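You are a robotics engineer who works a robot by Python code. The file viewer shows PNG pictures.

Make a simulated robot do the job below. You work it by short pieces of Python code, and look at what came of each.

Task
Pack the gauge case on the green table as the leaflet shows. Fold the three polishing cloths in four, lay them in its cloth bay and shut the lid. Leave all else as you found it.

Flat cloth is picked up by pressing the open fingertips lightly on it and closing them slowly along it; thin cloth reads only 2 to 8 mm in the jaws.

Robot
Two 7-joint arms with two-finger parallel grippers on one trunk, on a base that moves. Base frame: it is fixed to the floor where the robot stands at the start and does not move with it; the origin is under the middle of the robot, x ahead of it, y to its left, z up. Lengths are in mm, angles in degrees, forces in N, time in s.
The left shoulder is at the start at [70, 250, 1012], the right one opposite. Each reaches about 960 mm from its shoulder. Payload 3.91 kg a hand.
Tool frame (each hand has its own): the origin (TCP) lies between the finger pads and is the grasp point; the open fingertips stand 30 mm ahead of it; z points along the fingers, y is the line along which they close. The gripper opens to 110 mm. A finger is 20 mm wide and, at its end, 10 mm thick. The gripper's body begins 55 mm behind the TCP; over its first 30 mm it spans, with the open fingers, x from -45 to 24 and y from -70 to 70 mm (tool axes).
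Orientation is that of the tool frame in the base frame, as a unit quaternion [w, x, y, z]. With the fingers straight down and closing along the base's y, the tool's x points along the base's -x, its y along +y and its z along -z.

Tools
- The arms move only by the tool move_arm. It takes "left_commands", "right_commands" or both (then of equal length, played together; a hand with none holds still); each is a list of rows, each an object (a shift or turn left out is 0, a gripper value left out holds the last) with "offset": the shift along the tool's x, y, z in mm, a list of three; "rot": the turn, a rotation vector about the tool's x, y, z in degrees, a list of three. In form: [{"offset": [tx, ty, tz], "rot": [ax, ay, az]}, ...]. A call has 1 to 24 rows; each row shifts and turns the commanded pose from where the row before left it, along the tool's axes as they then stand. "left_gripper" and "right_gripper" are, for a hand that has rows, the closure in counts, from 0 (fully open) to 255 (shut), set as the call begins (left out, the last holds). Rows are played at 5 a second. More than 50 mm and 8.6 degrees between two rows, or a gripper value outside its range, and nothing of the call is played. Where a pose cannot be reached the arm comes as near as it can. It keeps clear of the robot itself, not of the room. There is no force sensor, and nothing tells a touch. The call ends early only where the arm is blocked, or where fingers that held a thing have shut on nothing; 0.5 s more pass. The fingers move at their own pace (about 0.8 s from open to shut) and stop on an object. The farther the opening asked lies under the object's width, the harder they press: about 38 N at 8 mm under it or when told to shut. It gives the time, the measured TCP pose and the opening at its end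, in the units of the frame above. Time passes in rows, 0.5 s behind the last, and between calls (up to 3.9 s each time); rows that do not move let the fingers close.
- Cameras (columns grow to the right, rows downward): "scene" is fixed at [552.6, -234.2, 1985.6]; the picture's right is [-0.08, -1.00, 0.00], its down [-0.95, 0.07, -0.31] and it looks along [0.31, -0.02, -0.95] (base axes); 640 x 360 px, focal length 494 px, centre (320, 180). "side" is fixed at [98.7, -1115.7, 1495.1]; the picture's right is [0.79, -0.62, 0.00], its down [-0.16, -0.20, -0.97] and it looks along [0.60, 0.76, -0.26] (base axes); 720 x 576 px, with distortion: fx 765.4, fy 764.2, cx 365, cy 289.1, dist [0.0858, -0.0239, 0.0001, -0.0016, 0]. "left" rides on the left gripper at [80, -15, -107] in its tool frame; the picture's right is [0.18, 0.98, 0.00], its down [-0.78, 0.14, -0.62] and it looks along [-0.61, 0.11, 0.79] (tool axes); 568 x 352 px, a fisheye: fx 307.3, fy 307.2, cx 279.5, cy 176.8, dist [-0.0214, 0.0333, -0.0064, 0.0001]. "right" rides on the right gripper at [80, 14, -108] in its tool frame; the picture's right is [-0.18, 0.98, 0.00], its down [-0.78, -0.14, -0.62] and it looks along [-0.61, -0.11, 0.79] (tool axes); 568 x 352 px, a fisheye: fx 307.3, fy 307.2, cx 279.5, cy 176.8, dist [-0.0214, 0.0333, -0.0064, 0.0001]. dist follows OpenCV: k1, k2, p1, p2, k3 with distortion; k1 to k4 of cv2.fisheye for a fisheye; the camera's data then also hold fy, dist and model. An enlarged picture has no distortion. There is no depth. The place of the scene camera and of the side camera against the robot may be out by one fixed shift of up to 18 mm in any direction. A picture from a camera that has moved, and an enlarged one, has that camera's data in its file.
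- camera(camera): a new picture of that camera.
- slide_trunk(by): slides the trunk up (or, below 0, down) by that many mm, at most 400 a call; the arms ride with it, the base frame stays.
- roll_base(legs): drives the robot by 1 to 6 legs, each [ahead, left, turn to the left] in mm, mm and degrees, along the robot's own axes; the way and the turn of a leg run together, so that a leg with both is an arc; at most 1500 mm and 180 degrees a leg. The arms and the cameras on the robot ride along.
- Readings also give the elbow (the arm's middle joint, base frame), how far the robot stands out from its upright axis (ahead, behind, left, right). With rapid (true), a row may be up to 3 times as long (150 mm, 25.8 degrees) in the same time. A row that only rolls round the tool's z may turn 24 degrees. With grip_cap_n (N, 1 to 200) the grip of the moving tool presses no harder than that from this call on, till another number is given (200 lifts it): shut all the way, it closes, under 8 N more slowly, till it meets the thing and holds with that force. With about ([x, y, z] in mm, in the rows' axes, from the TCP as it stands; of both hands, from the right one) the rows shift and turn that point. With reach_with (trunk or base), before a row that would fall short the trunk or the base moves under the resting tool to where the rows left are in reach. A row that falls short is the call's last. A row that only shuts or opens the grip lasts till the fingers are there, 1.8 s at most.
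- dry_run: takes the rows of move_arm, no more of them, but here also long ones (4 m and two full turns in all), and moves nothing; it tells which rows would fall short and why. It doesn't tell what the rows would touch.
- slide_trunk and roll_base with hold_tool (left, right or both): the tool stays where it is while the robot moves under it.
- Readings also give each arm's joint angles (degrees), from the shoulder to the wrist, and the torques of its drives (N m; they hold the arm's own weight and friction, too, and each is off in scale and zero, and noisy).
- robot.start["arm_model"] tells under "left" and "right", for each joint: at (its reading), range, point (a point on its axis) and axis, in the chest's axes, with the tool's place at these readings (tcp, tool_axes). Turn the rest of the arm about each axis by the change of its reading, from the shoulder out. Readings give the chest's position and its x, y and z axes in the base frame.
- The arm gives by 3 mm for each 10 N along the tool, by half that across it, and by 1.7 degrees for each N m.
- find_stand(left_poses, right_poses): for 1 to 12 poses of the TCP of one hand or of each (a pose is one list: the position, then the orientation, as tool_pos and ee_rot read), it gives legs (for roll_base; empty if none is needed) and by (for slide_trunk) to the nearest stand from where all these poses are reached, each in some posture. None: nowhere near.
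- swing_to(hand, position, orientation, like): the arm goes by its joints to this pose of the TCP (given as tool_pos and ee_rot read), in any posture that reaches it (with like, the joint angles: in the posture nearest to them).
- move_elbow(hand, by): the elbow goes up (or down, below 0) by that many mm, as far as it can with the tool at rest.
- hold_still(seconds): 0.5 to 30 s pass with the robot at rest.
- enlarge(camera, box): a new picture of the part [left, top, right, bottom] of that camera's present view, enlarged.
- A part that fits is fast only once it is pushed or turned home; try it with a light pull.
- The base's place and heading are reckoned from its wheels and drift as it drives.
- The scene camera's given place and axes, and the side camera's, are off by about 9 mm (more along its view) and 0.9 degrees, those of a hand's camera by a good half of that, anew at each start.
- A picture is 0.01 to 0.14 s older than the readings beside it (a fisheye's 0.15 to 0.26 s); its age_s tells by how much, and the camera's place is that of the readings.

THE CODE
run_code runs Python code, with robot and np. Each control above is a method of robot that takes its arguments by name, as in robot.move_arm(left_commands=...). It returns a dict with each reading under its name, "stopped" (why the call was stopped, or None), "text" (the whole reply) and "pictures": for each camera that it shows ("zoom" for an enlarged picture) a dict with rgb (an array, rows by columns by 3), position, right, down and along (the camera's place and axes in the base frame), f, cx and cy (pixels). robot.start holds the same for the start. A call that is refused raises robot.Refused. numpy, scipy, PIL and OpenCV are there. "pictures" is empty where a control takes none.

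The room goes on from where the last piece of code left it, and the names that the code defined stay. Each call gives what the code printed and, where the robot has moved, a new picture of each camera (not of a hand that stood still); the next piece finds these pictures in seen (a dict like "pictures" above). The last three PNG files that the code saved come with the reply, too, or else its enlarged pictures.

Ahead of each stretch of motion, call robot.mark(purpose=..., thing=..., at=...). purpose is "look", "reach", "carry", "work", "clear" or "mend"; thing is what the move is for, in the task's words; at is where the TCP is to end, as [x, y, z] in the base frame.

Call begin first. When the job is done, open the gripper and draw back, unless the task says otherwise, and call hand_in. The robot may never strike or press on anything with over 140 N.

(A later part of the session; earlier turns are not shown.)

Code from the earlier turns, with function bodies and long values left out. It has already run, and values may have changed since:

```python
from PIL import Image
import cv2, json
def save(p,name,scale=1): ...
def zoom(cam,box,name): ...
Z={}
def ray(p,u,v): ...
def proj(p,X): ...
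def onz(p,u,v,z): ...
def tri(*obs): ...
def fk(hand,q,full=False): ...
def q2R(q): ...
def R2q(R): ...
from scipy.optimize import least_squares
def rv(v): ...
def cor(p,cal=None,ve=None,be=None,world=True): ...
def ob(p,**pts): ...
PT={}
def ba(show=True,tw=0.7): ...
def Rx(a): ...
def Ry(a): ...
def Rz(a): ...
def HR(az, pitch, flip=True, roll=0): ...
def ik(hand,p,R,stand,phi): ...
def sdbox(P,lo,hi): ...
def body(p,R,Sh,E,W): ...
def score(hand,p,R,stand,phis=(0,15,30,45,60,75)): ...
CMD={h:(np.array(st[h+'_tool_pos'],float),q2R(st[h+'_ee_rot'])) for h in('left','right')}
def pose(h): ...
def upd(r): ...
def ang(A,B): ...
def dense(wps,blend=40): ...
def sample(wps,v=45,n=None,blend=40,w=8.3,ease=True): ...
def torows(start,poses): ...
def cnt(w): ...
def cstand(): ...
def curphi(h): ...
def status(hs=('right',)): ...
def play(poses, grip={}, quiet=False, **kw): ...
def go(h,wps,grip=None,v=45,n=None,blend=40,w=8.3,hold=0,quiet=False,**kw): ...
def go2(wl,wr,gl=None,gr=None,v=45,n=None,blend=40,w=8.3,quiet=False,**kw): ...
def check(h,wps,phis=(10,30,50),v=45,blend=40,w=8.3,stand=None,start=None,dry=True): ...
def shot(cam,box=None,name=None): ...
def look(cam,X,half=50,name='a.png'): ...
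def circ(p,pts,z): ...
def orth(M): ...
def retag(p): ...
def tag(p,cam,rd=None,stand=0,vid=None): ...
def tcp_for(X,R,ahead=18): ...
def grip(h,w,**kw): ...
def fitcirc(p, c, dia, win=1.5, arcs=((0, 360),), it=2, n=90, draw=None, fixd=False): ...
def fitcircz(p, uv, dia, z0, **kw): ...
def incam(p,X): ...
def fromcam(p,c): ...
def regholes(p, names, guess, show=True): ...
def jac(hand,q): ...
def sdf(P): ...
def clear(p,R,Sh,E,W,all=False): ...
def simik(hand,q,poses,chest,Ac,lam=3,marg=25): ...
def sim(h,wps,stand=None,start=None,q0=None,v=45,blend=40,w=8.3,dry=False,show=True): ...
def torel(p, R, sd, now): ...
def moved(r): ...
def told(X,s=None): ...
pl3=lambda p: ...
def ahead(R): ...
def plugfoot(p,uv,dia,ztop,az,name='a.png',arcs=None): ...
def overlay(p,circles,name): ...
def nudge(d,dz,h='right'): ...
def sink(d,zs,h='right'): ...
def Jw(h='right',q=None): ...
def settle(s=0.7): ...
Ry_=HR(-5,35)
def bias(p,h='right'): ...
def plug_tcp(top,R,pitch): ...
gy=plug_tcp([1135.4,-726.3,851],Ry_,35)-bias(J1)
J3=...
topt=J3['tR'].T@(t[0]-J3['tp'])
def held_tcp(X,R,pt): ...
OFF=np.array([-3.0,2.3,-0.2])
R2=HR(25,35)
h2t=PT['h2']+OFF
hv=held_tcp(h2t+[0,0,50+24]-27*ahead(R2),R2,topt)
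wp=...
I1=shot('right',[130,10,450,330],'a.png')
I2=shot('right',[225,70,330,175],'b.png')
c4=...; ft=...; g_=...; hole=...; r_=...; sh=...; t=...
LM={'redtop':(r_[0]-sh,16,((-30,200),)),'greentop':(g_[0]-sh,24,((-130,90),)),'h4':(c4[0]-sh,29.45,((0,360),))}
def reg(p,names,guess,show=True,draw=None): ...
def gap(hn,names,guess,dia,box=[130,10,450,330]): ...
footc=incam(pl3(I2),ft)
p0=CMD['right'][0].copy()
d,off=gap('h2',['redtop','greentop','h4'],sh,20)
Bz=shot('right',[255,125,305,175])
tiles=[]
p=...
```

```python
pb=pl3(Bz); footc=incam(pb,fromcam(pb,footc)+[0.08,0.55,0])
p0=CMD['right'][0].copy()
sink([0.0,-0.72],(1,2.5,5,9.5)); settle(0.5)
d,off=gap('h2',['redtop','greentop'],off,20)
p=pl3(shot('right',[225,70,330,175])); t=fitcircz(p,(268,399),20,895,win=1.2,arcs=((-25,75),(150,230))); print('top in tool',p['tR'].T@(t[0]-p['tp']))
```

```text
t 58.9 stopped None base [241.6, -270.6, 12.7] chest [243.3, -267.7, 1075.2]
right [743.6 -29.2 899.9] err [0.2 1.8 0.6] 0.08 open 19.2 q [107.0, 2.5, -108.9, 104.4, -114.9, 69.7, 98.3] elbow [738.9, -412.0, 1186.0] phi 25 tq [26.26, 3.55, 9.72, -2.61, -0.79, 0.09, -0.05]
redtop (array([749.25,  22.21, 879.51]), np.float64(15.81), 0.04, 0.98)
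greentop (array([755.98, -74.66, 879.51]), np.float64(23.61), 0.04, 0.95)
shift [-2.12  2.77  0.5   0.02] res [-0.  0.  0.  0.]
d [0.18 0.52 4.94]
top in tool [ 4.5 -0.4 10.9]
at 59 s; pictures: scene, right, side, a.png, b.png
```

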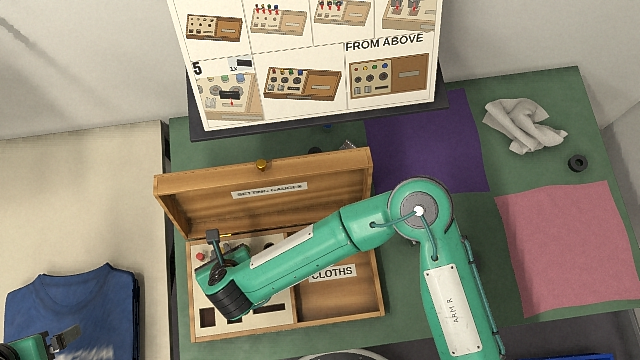

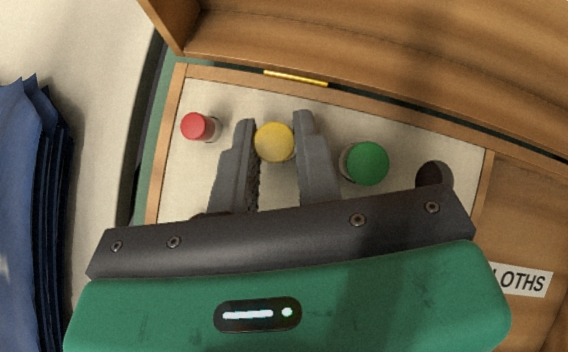

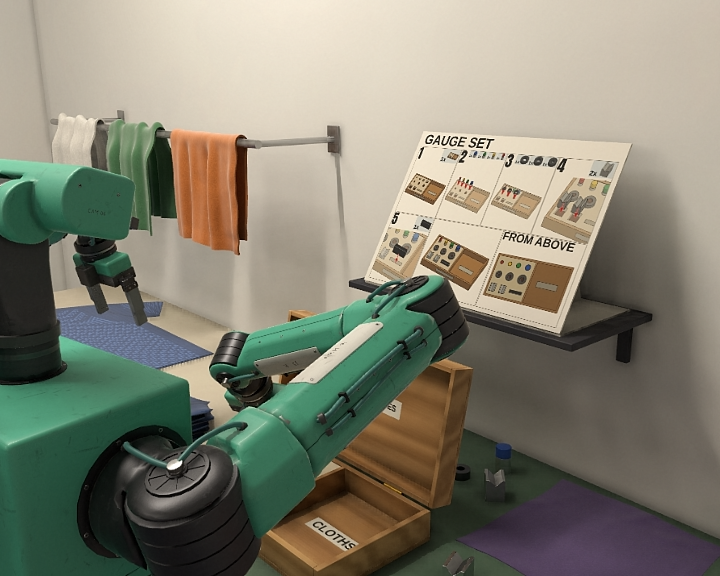

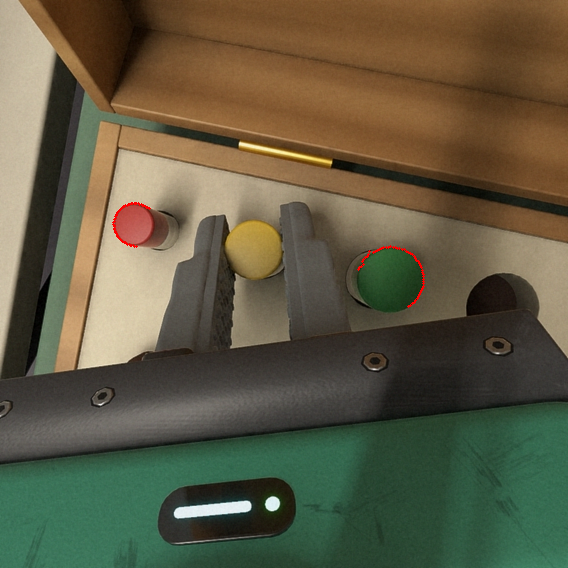

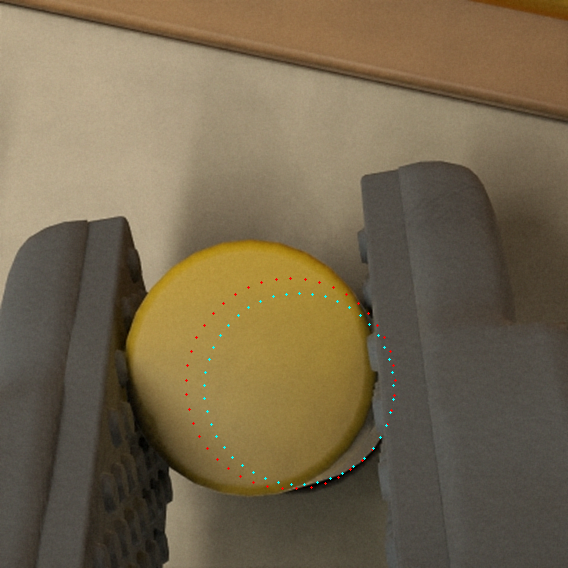

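```python
sink([0.1,0.3],(5,11,14.5))
robot.mark(purpose='clear',thing='yellow plug gauge',at=(CMD['right'][0]+[-10,-5,75]).tolist())
play({'right':[CMD['right']]},{'right':32},quiet=True)
C={k:cor(p) for k,p in Z.items()}
bl=told(onz(C['d1'],338,99,849)); print('blue',bl,'ringS',told(tri((C['s4'],209,236),(C['d1'],178,183))[0]),'V2',told(onz(C['d1'],305,207,841)))
Rb=HR(55,35); gb=plug_tcp(bl,Rb,35); hb=gb-42*ahead(Rb)+[0,0,36]; print(gb,hb)
p0=CMD['right'][0].copy()
wp=[(p0+[-6,-3,72],R2),([730,-150,955],R2),([760,-340,945],HR(28,35)),([830,-480,915],HR(32,35)),([985,-450,895],HR(48,35)),(hb,Rb)]
q=sim('right',wp,blend=35,v=45,dry=True)
q=sim('right',[(gb,Rb)],start=(hb,Rb),q0=q)
```

```text
t 60.5 stopped None base [241.6, -270.6, 12.7] chest [243.2, -267.7, 1075.2]
right [742.5 -29.7 885. ] err [-1.   1.   0.2] 0.07 open 19.2 q [105.6, 2.2, -109.8, 104.4, -116.6, 69.4, 99.3] elbow [741.2, -408.9, 1177.1] phi 25 tq [27.33, 3.15, 9.11, -1.94, -0.89, 0.08, -0.05]
blue [1068.8 -280.6  849. ] ringS [ 995.3 -248.3  815.6] V2 [ 988.7 -332.3  841. ]
[1062.9 -289.   855.3] [1038.8 -323.4  891.3]
right rows 20 err 0.0 jmargin [51. 26. 25.  7. 48. 43. 74.] end q [ 101.   41. -113.   80.  -73.   41.  -10.] elbow [ 723. -669. 1131.] 
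    {'shelf': (9, 'fore', 19), 'leaflet': (21, 'wrist', 19), 'lid': (37, 'wrist', 19), 'plugs': (62, 'grip', 0), 'wall': (74, 'grip', 19), 'case': (79, 'grip', 0)}
    dry: every row is in reach
right rows 2 err 0.0 jmargin [ 71.  57.  34.  68.  92.  75. 160.] end q [  97.   34. -113.   72.  -71.   40.  -12.] elbow [ 743. -627. 1108.] 
    {'shelf': (19, 'fore', 0), 'leaflet': (34, 'wrist', 0), 'lid': (36, 'fore', 1), 'wall': (48, 'grip', 1), 'table': (76, 'grip', 1)}
at 61 s; pictures: scene, right, side
```

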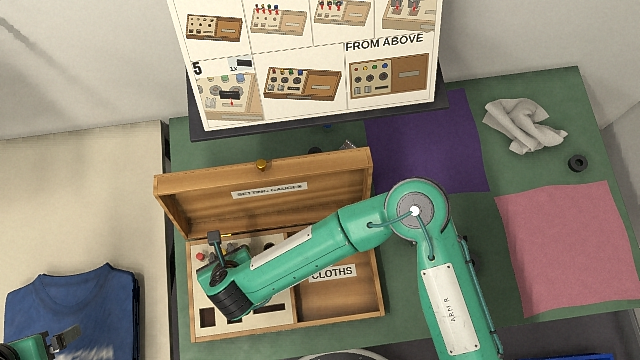

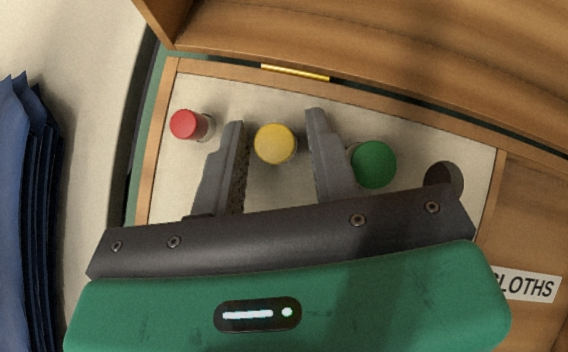

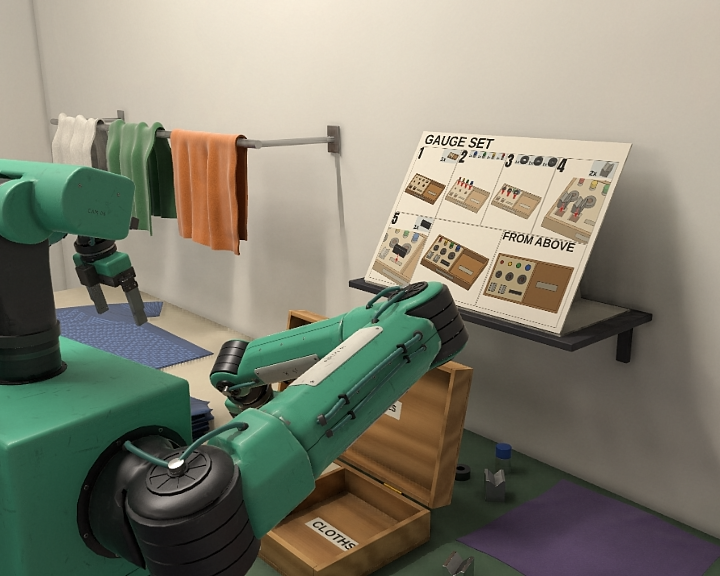

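```python
Rb=HR(55,40); gb=plug_tcp(bl,Rb,40); hb=gb-42*ahead(Rb)+[0,0,30]; print(gb,hb)
wp=[(p0+[-6,-3,72],R2),([730,-150,955],R2),([765,-340,945],HR(28,36)),([840,-480,910],HR(32,38)),([990,-455,888],HR(48,40)),(hb,Rb)]
q=sim('right',wp,blend=35,v=45)
q=sim('right',[(gb,Rb)],start=(hb,Rb),q0=q)
robot.mark(purpose='reach',thing='blue plug gauge',at=gb.tolist())
go('right',wp[:-1]+[(hb,Rb)],blend=35,v=42); settle()
J1=shot('right',[190,20,380,210],'a.png')
p=pl3(J1); print(fitcircz(p,proj(p,bl)[0],28,849,win=4,it=3))
look('side',[960,-400,1090],70,'b.png')
```

```text
[1062.2 -290.1  854.4] [1038.1 -324.5  884.4]
right rows 20 err 0.0 jmargin [52. 26. 24.  7. 46. 43. 74.] end q [ 100.   43. -114.   82.  -73.   35.  -10.] elbow [ 718. -681. 1123.] 
    {'shelf': (26, 'fore', 19), 'leaflet': (37, 'cam', 19), 'lid': (42, 'wrist', 19), 'plugs': (62, 'grip', 0), 'wall': (78, 'grip', 19), 'case': (79, 'grip', 0)}
right rows 2 err 0.0 jmargin [ 72.  59.  34.  66.  92.  81. 159.] end q [  96.   36. -112.   74.  -71.   34.  -13.] elbow [ 739. -640. 1103.] 
    {'shelf': (33, 'fore', 0), 'lid': (39, 'fore', 1), 'leaflet': (46, 'cam', 0), 'wall': (52, 'grip', 1), 'table': (69, 'grip', 1)}
t 65.6 stopped None base [241.6, -270.6, 12.7] chest [243.9, -269.1, 1074.8]
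right [1038.2 -322.5  885.3] err [0.1 2.  0.9] 0.17 open 32.1 q [101.3, 42.5, -114.5, 82.0, -72.4, 35.1, -10.0] elbow [715.9, -682.0, 1127.9] phi 19 tq [29.37, -0.45, 9.16, -2.14, -0.14, -0.7, 0.04]
(array([1065.4, -281.7,  847.7]), 0.09, 0.94)
at 66 s; pictures: scene, right, side, a.png, b.png
```

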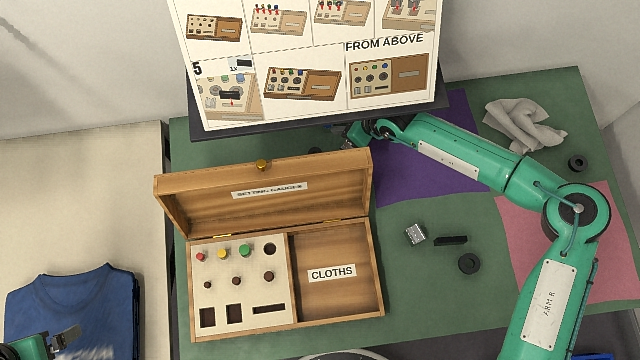

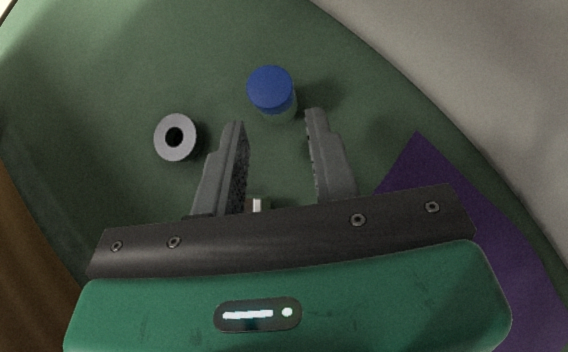

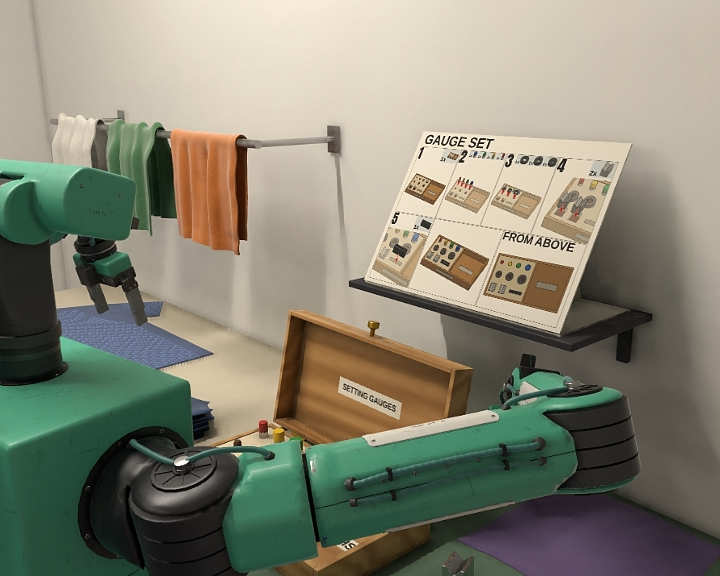

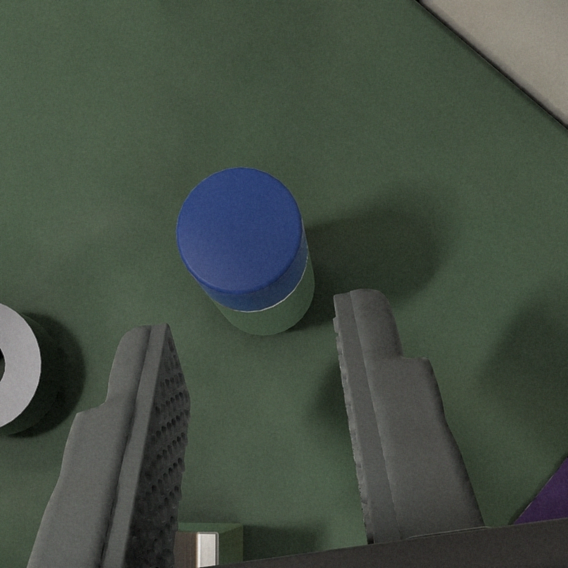

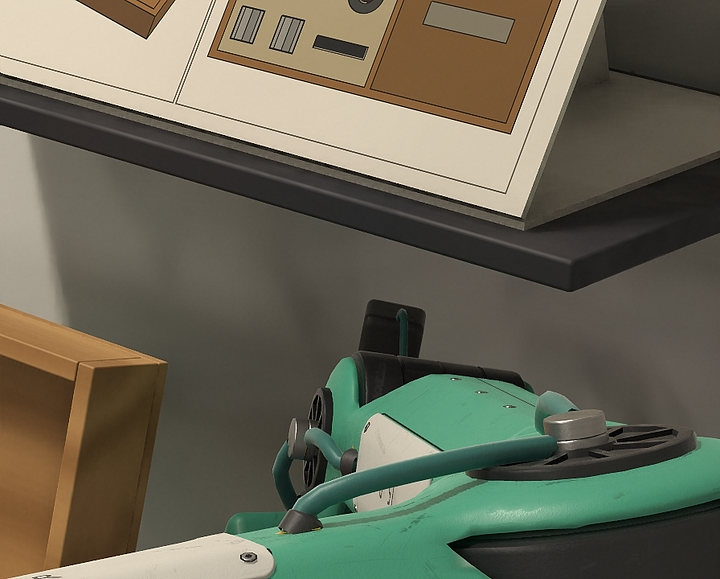

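```python
K1=shot('right',[130,92,220,182],'b.png'); pk=pl3(K1)
with np.printoptions(precision=2):
    p=pl3(J1); t=fitcircz(p,(240,229),28,849,arcs=((-35,145),)); print(t, 'foot',fitcircz(p,(262,283),28,799,arcs=((175,275),)), fitcirc(p,t[0]-[0,0,50],28,arcs=((175,275),),fixd=True))
    c=told([999.1,-249.6,815.6]); o_=fitcirc(pk,c,38,win=5,it=4); i_=fitcirc(pk,o_[0],15,win=3,it=3); print(o_,i_); ringS=o_[0]-bias(K1)
gb=plug_tcp([1065.4,-281.7,849],Rb,40)-bias(J1)
wp=[(gb-12*ahead(Rb)+[0,0,12],Rb),(gb,Rb)]
play({'right':[CMD['right']]+sample([CMD['right']]+wp,v=18,blend=8)},{'right':48},quiet=True); settle(0.5)
J2=shot('right',[225,70,330,175],'a.png')
p=pl3(J2); t=fitcircz(p,proj(p,[1065.4,-281.7,849])[0],28,849,win=3,it=3); tt=J2['tR'].T@(t[0]-J2['tp']); print(t,tt)
if abs(tt[1])<3: grip('right',0); J3=shot('right',[225,85,330,190],'c.png')
```

```text
(array([1064.89, -282.92,  850.62]), 0.03, 1.0) foot (array([1065.06, -283.55,  804.05]), 0.04, 1.0) (array([1065.18, -282.81,  800.62]), 28.0, 0.04, 1.0)
(array([ 992.66, -247.01,  815.6 ]), np.float64(36.24), 0.02, 1.0) (array([ 992.65, -247.  ,  815.6 ]), np.float64(15.91), 0.02, 1.0)
(array([1064.8, -283.2,  851.3]), 0.04, 0.78) [5.9 0.7 8.3]
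t 69.3 stopped None base [241.6, -270.6, 12.7] chest [243.9, -269.1, 1074.8]
right [1057.9 -290.4  853.4] err [-0.4  1.2  0.2] 0.27 open 27.4 q [97.0, 36.8, -113.7, 75.5, -72.3, 33.0, -10.9] elbow [736.2, -644.9, 1108.0] phi 19 tq [30.92, 0.46, 9.97, -2.01, 0.02, -0.49, -0.09]
at 69 s; pictures: scene, right, side, b.png, a.png, c.png
```

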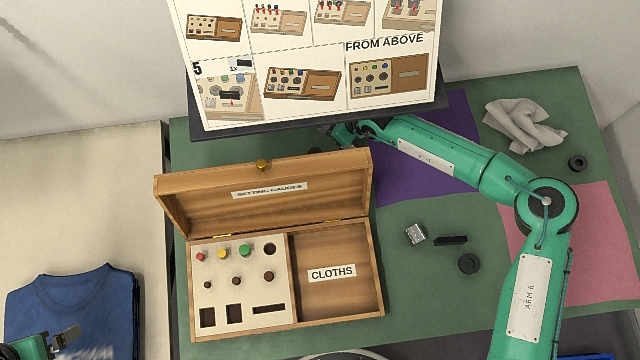

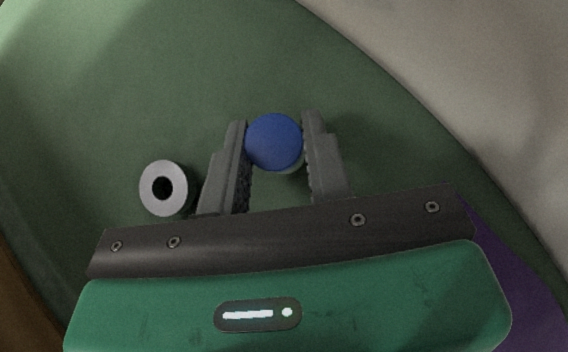

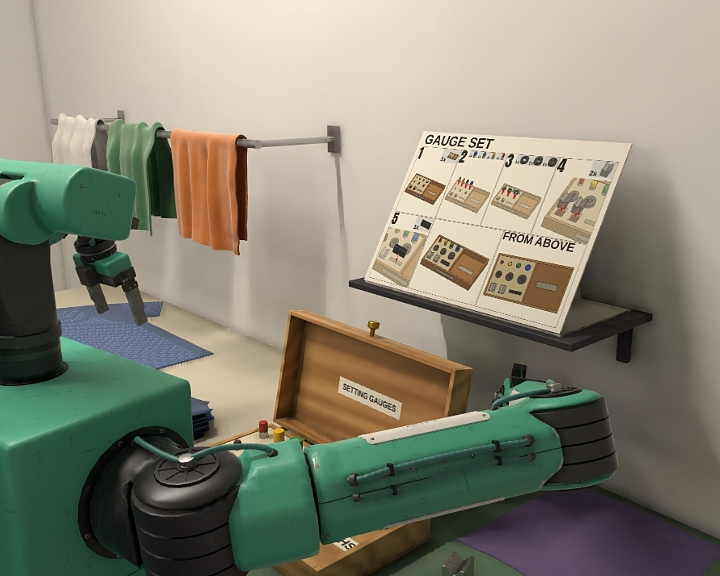

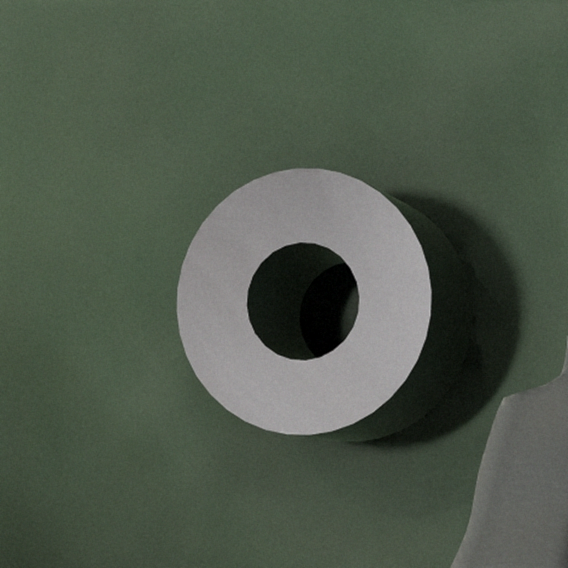

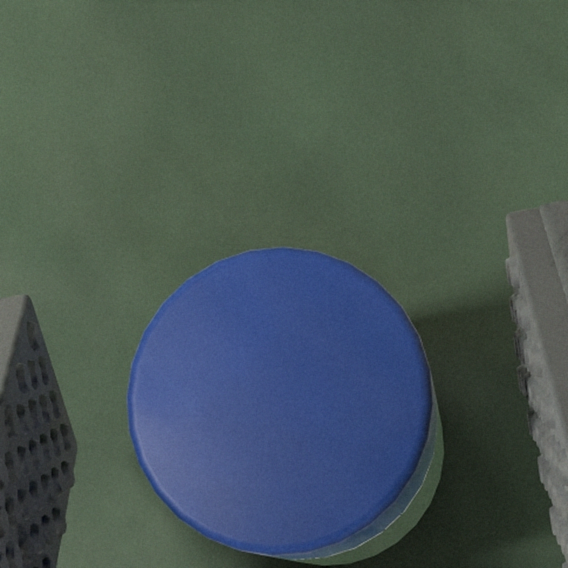

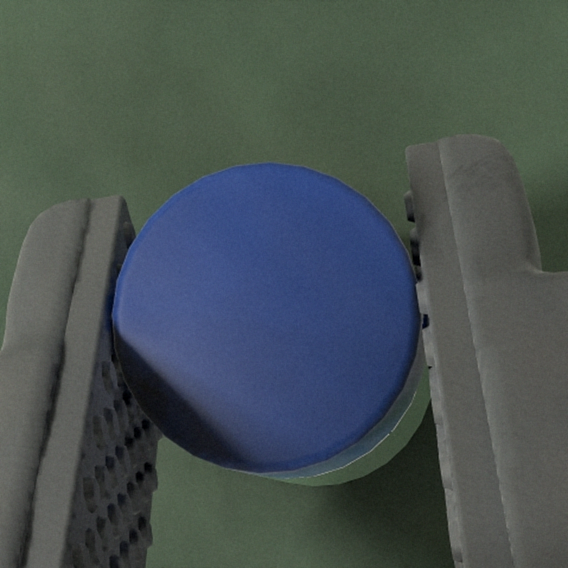

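```python
with np.printoptions(precision=2):
    p=pl3(J3); im=p['rgb'].copy(); t=fitcircz(p,(266,317),28,851,win=1.2,arcs=((5,100),(225,260))); topt=J3['tR'].T@(t[0]-J3['tp']); print(t,topt)
    f=fitcirc(p,t[0]-[0,0,50],28,arcs=((220,290),),fixd=True,win=1.0,n=180,draw=im); print(f,f[0]-t[0]); footc=incam(p,f[0]); Image.fromarray(im).save('c.png')
R4=HR(20,40); h4t=PT['h4']+OFF
hv=held_tcp(h4t+[0,0,50+24]-30*ahead(R4),R4,topt)
wp=[(gb+[0,0,28],Rb),([1052,-385,884],Rb),([990,-475,895],HR(48,40)),([860,-490,935],HR(35,40)),([772,-340,955],HR(25,40)),(hv+[5,-35,22],R4),(hv,R4)]
sim('right',wp,blend=25,v=42,dry=True)
robot.mark(purpose='carry',thing='blue plug gauge',at=held_tcp(h4t+[0,0,30],R4,topt).tolist())
go('right',wp,blend=25,v=42); settle(1.0)
I1=shot('right',[50,10,370,330],'a.png'); I2=shot('right',[220,65,335,180],'b.png')
```

```text
(array([1063.84, -282.58,  851.15]), 0.03, 0.97) [ 6.12 -0.49  8.65]
(array([1064.19, -282.69,  801.15]), 28.0, 0.02, 1.0) [  0.34  -0.11 -50.  ]
right rows 19 err 0.0 jmargin [52. 39. 26.  6. 41. 36. 63.] end q [ 109.   16. -108.  125. -122.   79.  109.] elbow [ 749. -505. 1196.] 
    {'shelf': (23, 'fore', 1), 'leaflet': (33, 'cam', 1), 'lid': (40, 'fore', 0), 'wall': (57, 'grip', 0), 'case': (86, 'grip', 18), 'table': (89, 'grip', 0)}
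    dry: every row is in reach
t 73.6 stopped None base [241.6, -270.6, 12.7] chest [243.5, -268.3, 1074.2]
right [ 721.3 -143.8  923.9] err [-0.2  0.7 -0.2] 0.35 open 27.4 q [109.6, 16.1, -108.2, 125.0, -121.8, 78.3, 108.6] elbow [745.1, -507.0, 1199.0] phi 23 tq [25.26, 2.71, 9.32, -1.58, -1.08, 0.21, -0.08]
at 75 s; pictures: scene, right, side, c.png, a.png, b.png
```

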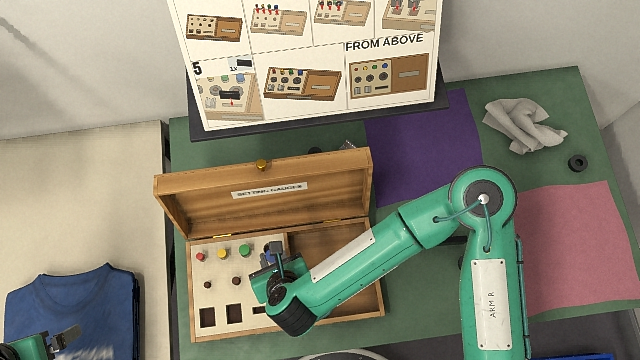

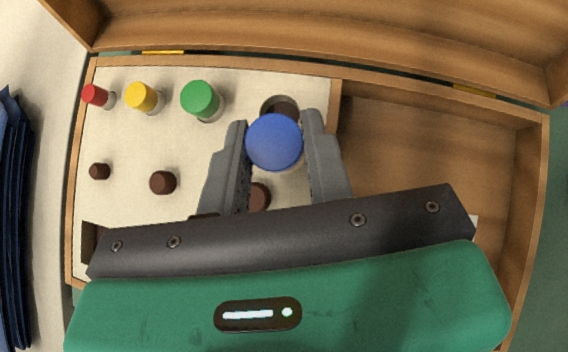

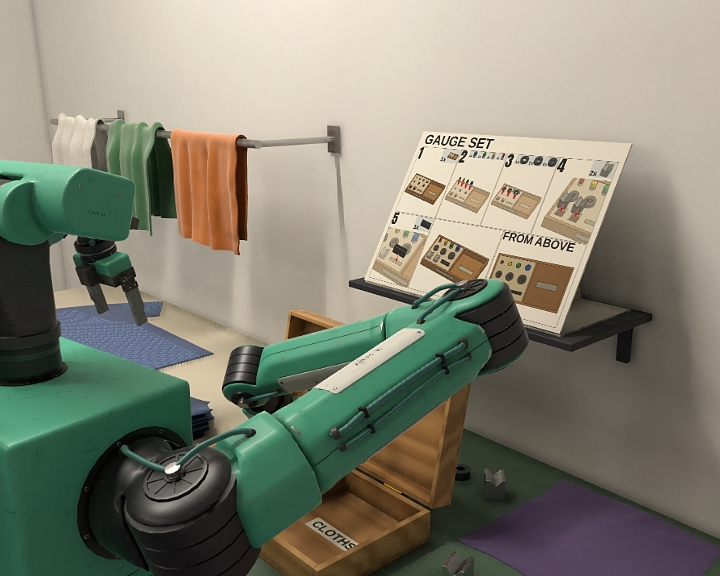

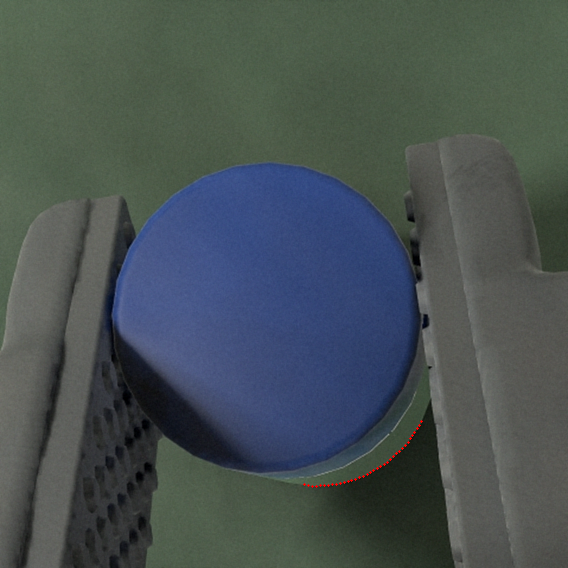

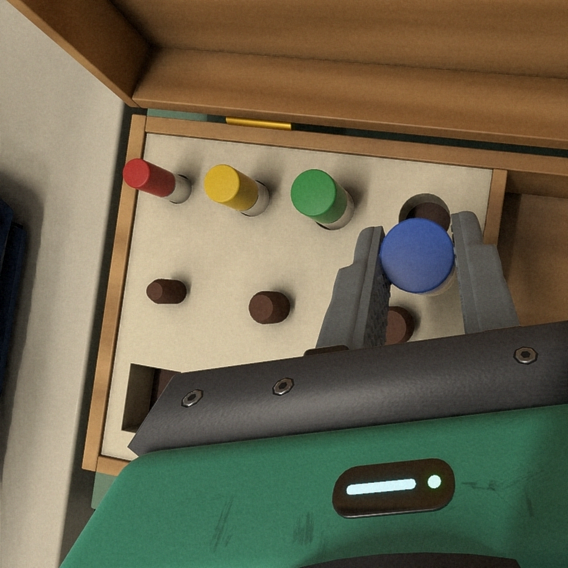

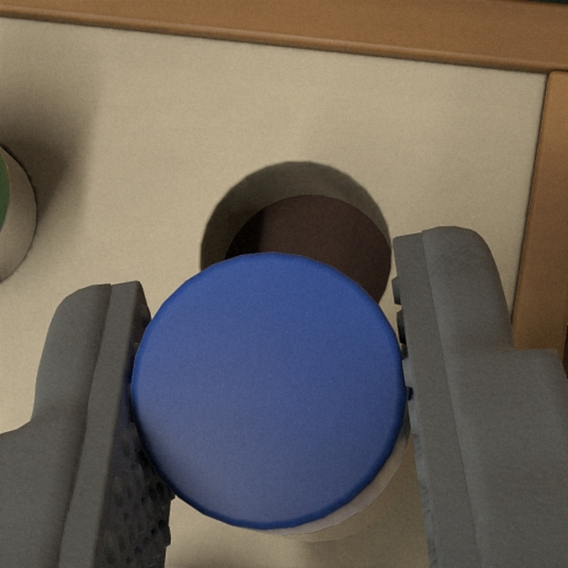

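```python
with np.printoptions(precision=2):
    p=pl3(I2); t=fitcircz(p,(269,389),28,922,win=1.2,arcs=((-30,70),(150,225))); print('top',t,I2['tR'].T@(t[0]-I2['tp']))
    ft=fromcam(p,footc); print('foot',ft,fitcirc(p,ft,28,arcs=((185,250),),fixd=True,win=0.6,it=1,n=180))
    hole=fitcircz(p,(296,256),29.47,848,arcs=((-75,95),)); print('hole',hole)
    pw=pl3(I1); c4=fitcirc(pw,hole[0],29.45,arcs=((-60,95),),fixd=True); z=hole[0][2]; sh=c4[0]-PT['h4']; print(c4,sh)
    for n,uv,dd in(('yellowtop',(222,184),20),('greentop',(314,191),24)):
        c=fitcirc(pw,onz(pw,*uv,z+30),dd,arcs=((-30,170),)); print(n,c,c[0]-sh); LM[n]=(c[0]-sh,dd,((-30,170),))
p0=CMD['right'][0].copy(); d=hole[0]-ft; print(d)
go('right',[(p0+[d[0]*0.95,d[1]*0.95,-9],R4),(p0+[d[0],d[1],d[2]+4],R4)],v=12,blend=6); settle()
d,off=gap('h4',['yellowtop','greentop'],sh,28,box=[50,10,370,330])
Bz=shot('right',[240,105,330,195],'c.png')
```

```text
top (array([ 730.95, -140.21,  921.85]), 0.03, 0.95) [ 5.99 -0.48  8.88]
foot [ 731.06 -140.33  872.1 ] (array([ 731.06, -140.28,  872.1 ]), 28.0, 0.06, 0.91)
hole (array([ 759.68, -128.9 ,  847.41]), 0.03, 1.0)
(array([ 759.83, -128.78,  847.41]), 29.45, 0.06, 1.0) [-1.67  2.77 -1.03]
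yellowtop (array([752.87, -25.69, 877.41]), np.float64(19.97), 0.06, 1.0) [754.54 -28.45 878.44]
greentop (array([756.63, -75.24, 877.41]), np.float64(23.98), 0.05, 1.0) [758.3  -78.   878.44]
[ 28.6  11.4 -24.7]
t 75.9 stopped None base [241.6, -270.6, 12.7] chest [243.4, -268.3, 1074.2]
right [ 749.6 -132.   904.1] err [-0.6  1.   0.6] 0.16 open 27.4 q [106.8, 15.6, -109.7, 120.1, -124.5, 76.1, 106.1] elbow [750.0, -503.0, 1181.1] phi 22 tq [25.41, 1.31, 9.12, -2.22, -1.03, 0.31, 0.01]
yellowtop (array([752.79, -25.72, 877.41]), np.float64(20.0), 0.06, 0.96)
greentop (array([756.59, -75.29, 877.41]), np.float64(23.98), 0.03, 1.0)
shift [-1.73  2.67 -0.94  0.04] res [ 0. -0. -0.  0.]
d [ 0.14  0.1  -4.2 ]
at 77 s; pictures: scene, right, side, a.png, b.png, c.png
```

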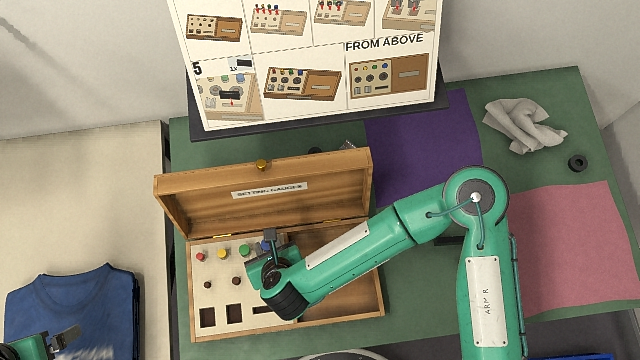

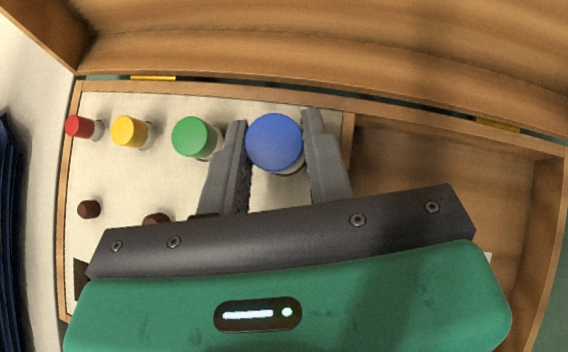

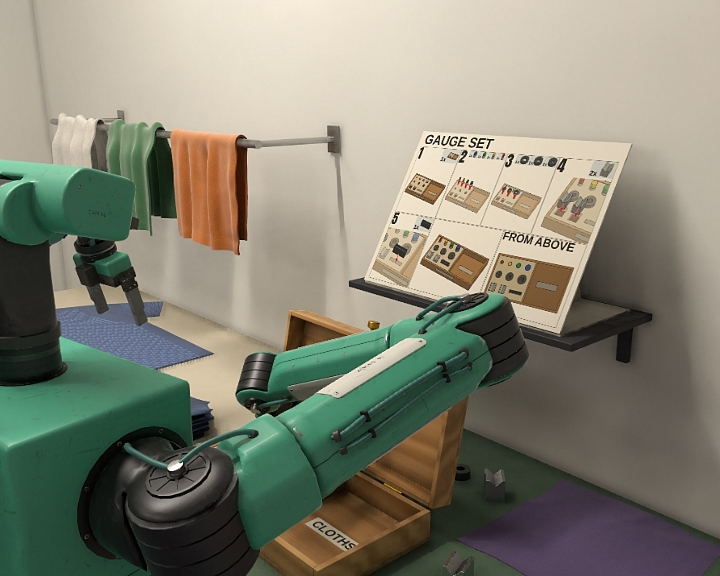

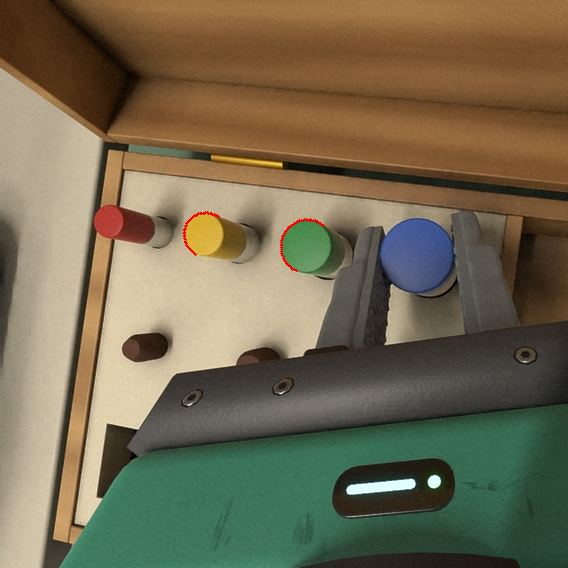

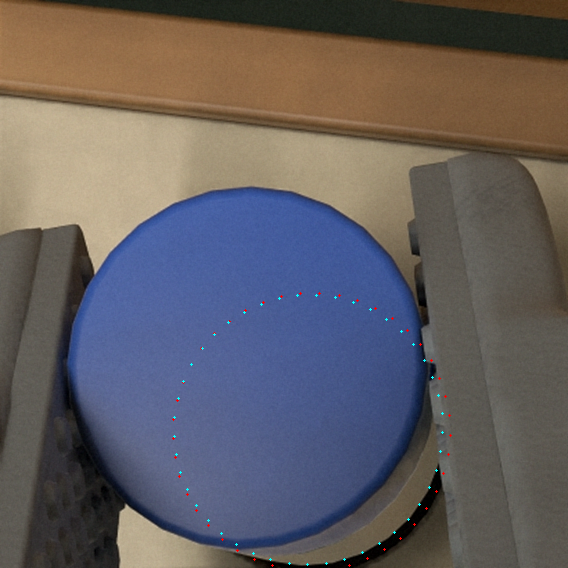

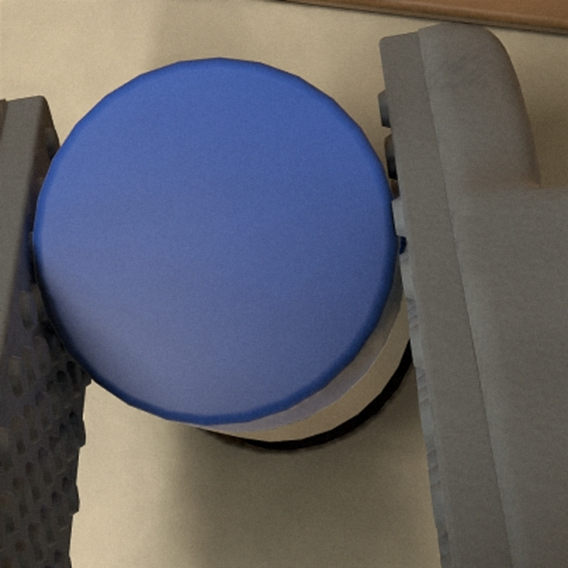

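```python
sink([0.0,-0.05],(1.5,4.5,10)); settle(0.5)
d,off=gap('h4',['yellowtop','greentop'],off,28,box=[50,10,370,330])
p=pl3(shot('right',[220,65,335,180])); t=fitcircz(p,(269,389),28,892,win=1.2,arcs=((-30,70),(150,225))); tt=p['tR'].T@(t[0]-p['tp']); print('top in tool',tt)
if d[2]>4 and np.abs(tt-[6,-0.5,8.9]).max()<0.8:
    sink([0,0],(5,10.5,18.7-d[2]))
    robot.mark(purpose='clear',thing='blue plug gauge',at=(CMD['right'][0]+[-10,-5,70]).tolist())
    play({'right':[CMD['right']]},{'right':38})
    L1=shot('right',[50,10,370,330],'c.png')
```

```text
t 77.6 stopped None base [241.6, -270.6, 12.7] chest [243.5, -268.1, 1074.1]
right [ 750.2 -131.4  893.6] err [0.  1.7 0.1] 0.16 open 27.4 q [106.3, 15.2, -110.9, 119.9, -125.6, 75.4, 106.9] elbow [751.1, -500.0, 1177.0] phi 22 tq [25.35, 1.49, 9.39, -1.31, -1.02, 0.36, 0.01]
yellowtop (array([752.77, -25.69, 877.5 ]), np.float64(20.12), 0.08, 0.96)
greentop (array([756.54, -75.24, 877.5 ]), np.float64(23.98), 0.04, 1.0)
shift [-1.77  2.76 -0.94  0.01] res [ 0.  0. -0.  0.]
d [-0.14  0.14  6.11]
top in tool [ 6.  -0.5  8.9]
t 79.0 stopped None base [241.6, -270.6, 12.7] chest [243.5, -268.2, 1074.1]
right [ 749.3 -131.9  881.3] err [-0.9  1.2  0.4] 0.13 open 27.4 q [104.9, 14.9, -111.7, 119.8, -127.4, 75.5, 107.8] elbow [752.8, -496.9, 1167.9] phi 22 tq [26.48, 2.1, 9.49, -1.16, -1.05, 0.38, -0.01]
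t 79.6 stopped None base [241.6, -270.6, 12.7] chest [243.3, -268.3, 1074.2]
right [ 750.3 -131.7  881.8] err [0.1 1.4 0.9] 0.15 open 38.4 q [104.9, 15.0, -111.7, 119.6, -127.2, 75.4, 107.6] elbow [753.0, -497.9, 1168.0] phi 22 tq [25.06, 1.95, 8.86, -0.96, -0.77, 0.19, -0.09]
at 80 s; pictures: scene, right, side, a.png, b.png, c.png
```

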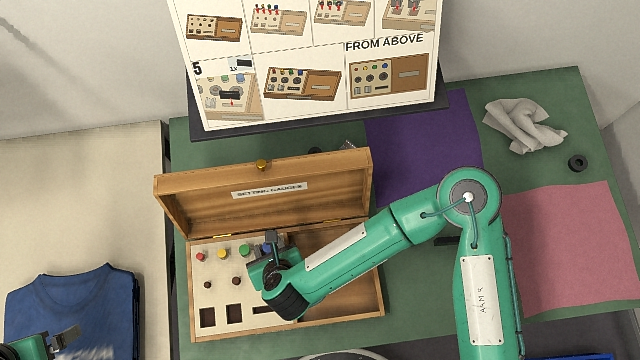

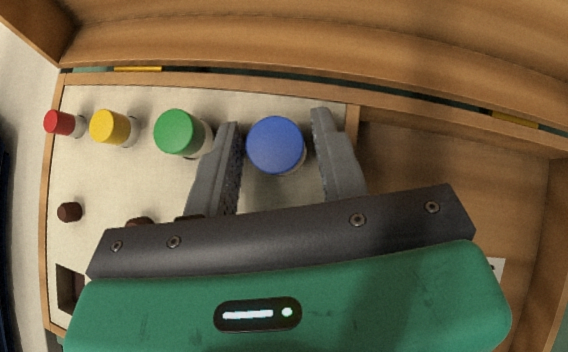

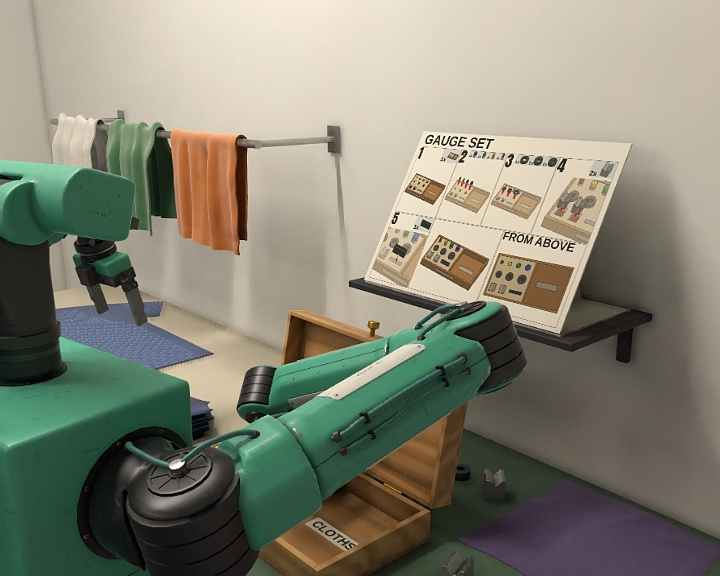

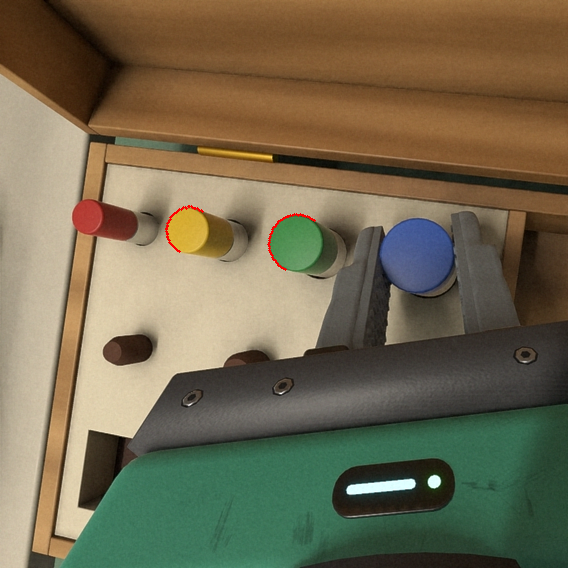

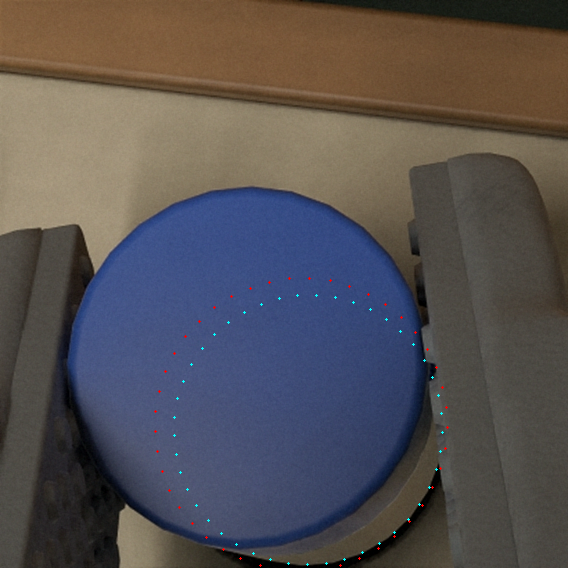

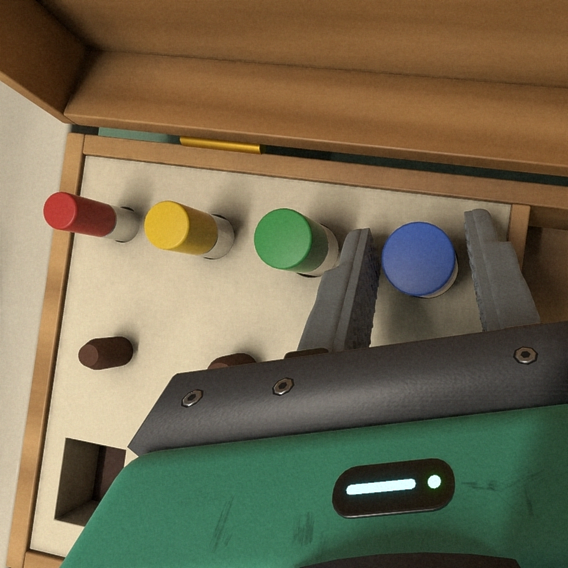

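```python
def ring_tcp(c,R,zt=801,gap=2.5):
    # c: centre (x,y). low finger corner (-10,30) stays gap above the ground, 4 mm behind the ring's axis
    low=np.array([c[0],c[1],zt+gap])-4*ahead(R)
    return low-R@np.array([-10,0,30])
print(ringS)
p0=CMD['right'][0].copy()
for az,pt in((80,30),(90,30),(100,30),(90,35),(100,35)):
    Rs=HR(az,pt); gs=ring_tcp(ringS,Rs); hs=gs-25*ahead(Rs)+[8,0,45]
    wp=[(p0+[-4,-3,70],R4),([770,-340,945],HR(30,38)),([850,-490,910],HR(42,36)),([1005,-450,888],HR(az-15,pt)),(hs,Rs)]
    print(az,pt); q=sim('right',wp,blend=35,v=42); q=sim('right',[(gs,Rs)],start=(hs,Rs),q0=q)
```

```text
[ 992.2 -247.4  814.4]
80 30
right rows 19 err 0.0 jmargin [52. 39. 25.  7. 40. 39. 66.] end q [ 100.   37. -111.   78.  -61.   51.  -37.] elbow [ 735. -644. 1125.] 
    {'shelf': (9, 'fore', 18), 'lid': (16, 'fore', 18), 'leaflet': (23, 'wrist', 15), 'case': (68, 'grip', 0), 'plugs': (75, 'grip', 0)}
right rows 2 err 0.0 jmargin [ 72.  57.  35.  67. 102.  66. 135.] end q [  96.   34. -112.   77.  -62.   47.  -36.] elbow [ 745. -623. 1104.] 
    {'lid': (5, 'fore', 1), 'shelf': (28, 'fore', 0), 'leaflet': (44, 'wrist', 0), 'table': (61, 'grip', 1)}
90 30
right rows 20 err 0.0 jmargin [52. 39. 25.  7. 40. 39. 66.] end q [  98.   35. -110.   72.  -55.   57.  -52.] elbow [ 741. -632. 1117.] 
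    {'shelf': (6, 'fore', 17), 'leaflet': (15, 'wrist', 18), 'lid': (31, 'fore', 19), 'case': (67, 'grip', 0), 'plugs': (74, 'grip', 0), 'wall': (88, 'grip', 19)}
right rows 2 err 0.0 jmargin [ 74.  55.  36.  70. 108.  60. 121.] end q [  95.   32. -111.   72.  -56.   53.  -51.] elbow [ 748. -614. 1097.] 
    {'lid': (15, 'fore', 1), 'shelf': (24, 'fore', 0), 'leaflet': (37, 'wrist', 0), 'table': (61, 'grip', 1)}
100 30
right rows 21 err 0.0 jmargin [52. 39. 25.  7. 40. 39. 66.] end q [  97.   33. -108.   66.  -51.   64.  -65.] elbow [ 747. -615. 1110.] 
    {'shelf': (2, 'fore', 19), 'leaflet': (7, 'wrist', 20), 'lid': (39, 'fore', 20), 'case': (67, 'grip', 0), 'wall': (73, 'grip', 20), 'plugs': (75, 'grip', 0)}
right rows 2 err 0.0 jmargin [ 75.  54.  38.  65. 112.  53. 108.] end q [  93.   31. -109.   67.  -52.   59.  -64.] elbow [ 752. -601. 1090.] 
    {'shelf': (20, 'fore', 0), 'lid': (21, 'fore', 1), 'leaflet': (30, 'wrist', 0), 'table': (61, 'grip', 1), 'wall': (78, 'grip', 0)}
90 35
right rows 20 err 0.0 jmargin [52. 39. 25.  7. 40. 39. 66.] end q [  96.   37. -108.   73.  -52.   55.  -55.] elbow [ 737. -645. 1107.] 
    {'shelf': (16, 'fore', 17), 'leaflet': (24, 'wrist', 19), 'lid': (39, 'grip', 17), 'case': (67, 'grip', 0), 'plugs': (74, 'grip', 0), 'wall': (89, 'grip', 19)}
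right rows 2 err 0.0 jmargin [ 75.  57.  38.  71. 111.  63. 117.] end q [  93.   34. -109.   73.  -53.   50.  -55.] elbow [ 745. -627. 1087.] 
    {'lid': (29, 'fore', 1), 'shelf': (34, 'fore', 0), 'leaflet': (47, 'wrist', 0), 'table': (54, 'grip', 1)}
100 35
right rows 21 err 0.0 jmargin [52. 39. 25.  7. 40. 39. 66.] end q [  95.   34. -107.   66.  -47.   63.  -68.] elbow [ 745. -625. 1100.] 
    {'shelf': (11, 'fore', 19), 'leaflet': (16, 'wrist', 19), 'lid': (51, 'grip', 18), 'case': (67, 'grip', 0), 'wall': (72, 'grip', 20), 'plugs': (74, 'grip', 0)}
right rows 2 err 0.0 jmargin [ 77.  55.  39.  64. 116.  55. 104.] end q [  92.   32. -108.   67.  -48.   58.  -68.] elbow [ 750. -612. 1080.] 
    {'shelf': (29, 'fore', 0), 'lid': (35, 'fore', 1), 'leaflet': (39, 'wrist', 0), 'table': (54, 'grip', 1), 'wall': (77, 'grip', 0)}
at 80 s; pictures: none, as the robot has not moved
```

```python
Rs=HR(92,35); gs=ring_tcp(ringS,Rs); hs=gs-22*ahead(Rs)+[4,0,48]
wp=[(p0+[-4,-3,70],R4),([770,-340,945],HR(30,38)),([850,-490,910],HR(42,36)),([1010,-450,886],HR(77,36)),(hs,Rs)]
sim('right',wp,blend=35,v=42,dry=True)
robot.mark(purpose='reach',thing='small ring gauge',at=gs.tolist())
ps=sample([CMD['right']]+wp,42,None,35)
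play({'right':ps[:5]},quiet=True) if False else None
go('right',wp,blend=35,v=42); settle()
J1=shot('right',[215,50,345,180],'a.png')
with np.printoptions(precision=2):
    p=pl3(J1); t=fitcircz(p,proj(p,ringS+[0,0,2])[0],36,816,win=3,it=3); print(t, fitcirc(p,t[0],16))
look('side',[960,-380,1060],70,'b.png')
```

```text
right rows 20 err 0.0 jmargin [52. 39. 25.  7. 40. 39. 66.] end q [  97.   37. -108.   73.  -51.   56.  -57.] elbow [ 738. -642. 1108.] 
    {'shelf': (14, 'fore', 17), 'leaflet': (21, 'wrist', 19), 'lid': (39, 'grip', 17), 'case': (67, 'grip', 0), 'plugs': (75, 'grip', 0)}
    dry: every row is in reach
t 84.0 stopped None base [241.6, -270.6, 12.7] chest [243.9, -268.7, 1074.3]
right [ 997.  -281.1  882.3] err [-0.5  1.3  0.5] 0.29 open 38.4 q [97.1, 36.8, -107.8, 72.9, -51.5, 56.1, -56.5] elbow [736.0, -644.2, 1108.9] phi 14 tq [30.27, -0.46, 10.0, -1.37, 0.21, -0.34, 0.03]
(array([ 992.33, -247.91,  817.26]), 0.02, 1.0) (array([ 992.33, -247.89,  817.26]), np.float64(15.8), 0.02, 0.97)
at 85 s; pictures: scene, right, side, a.png, b.png
```

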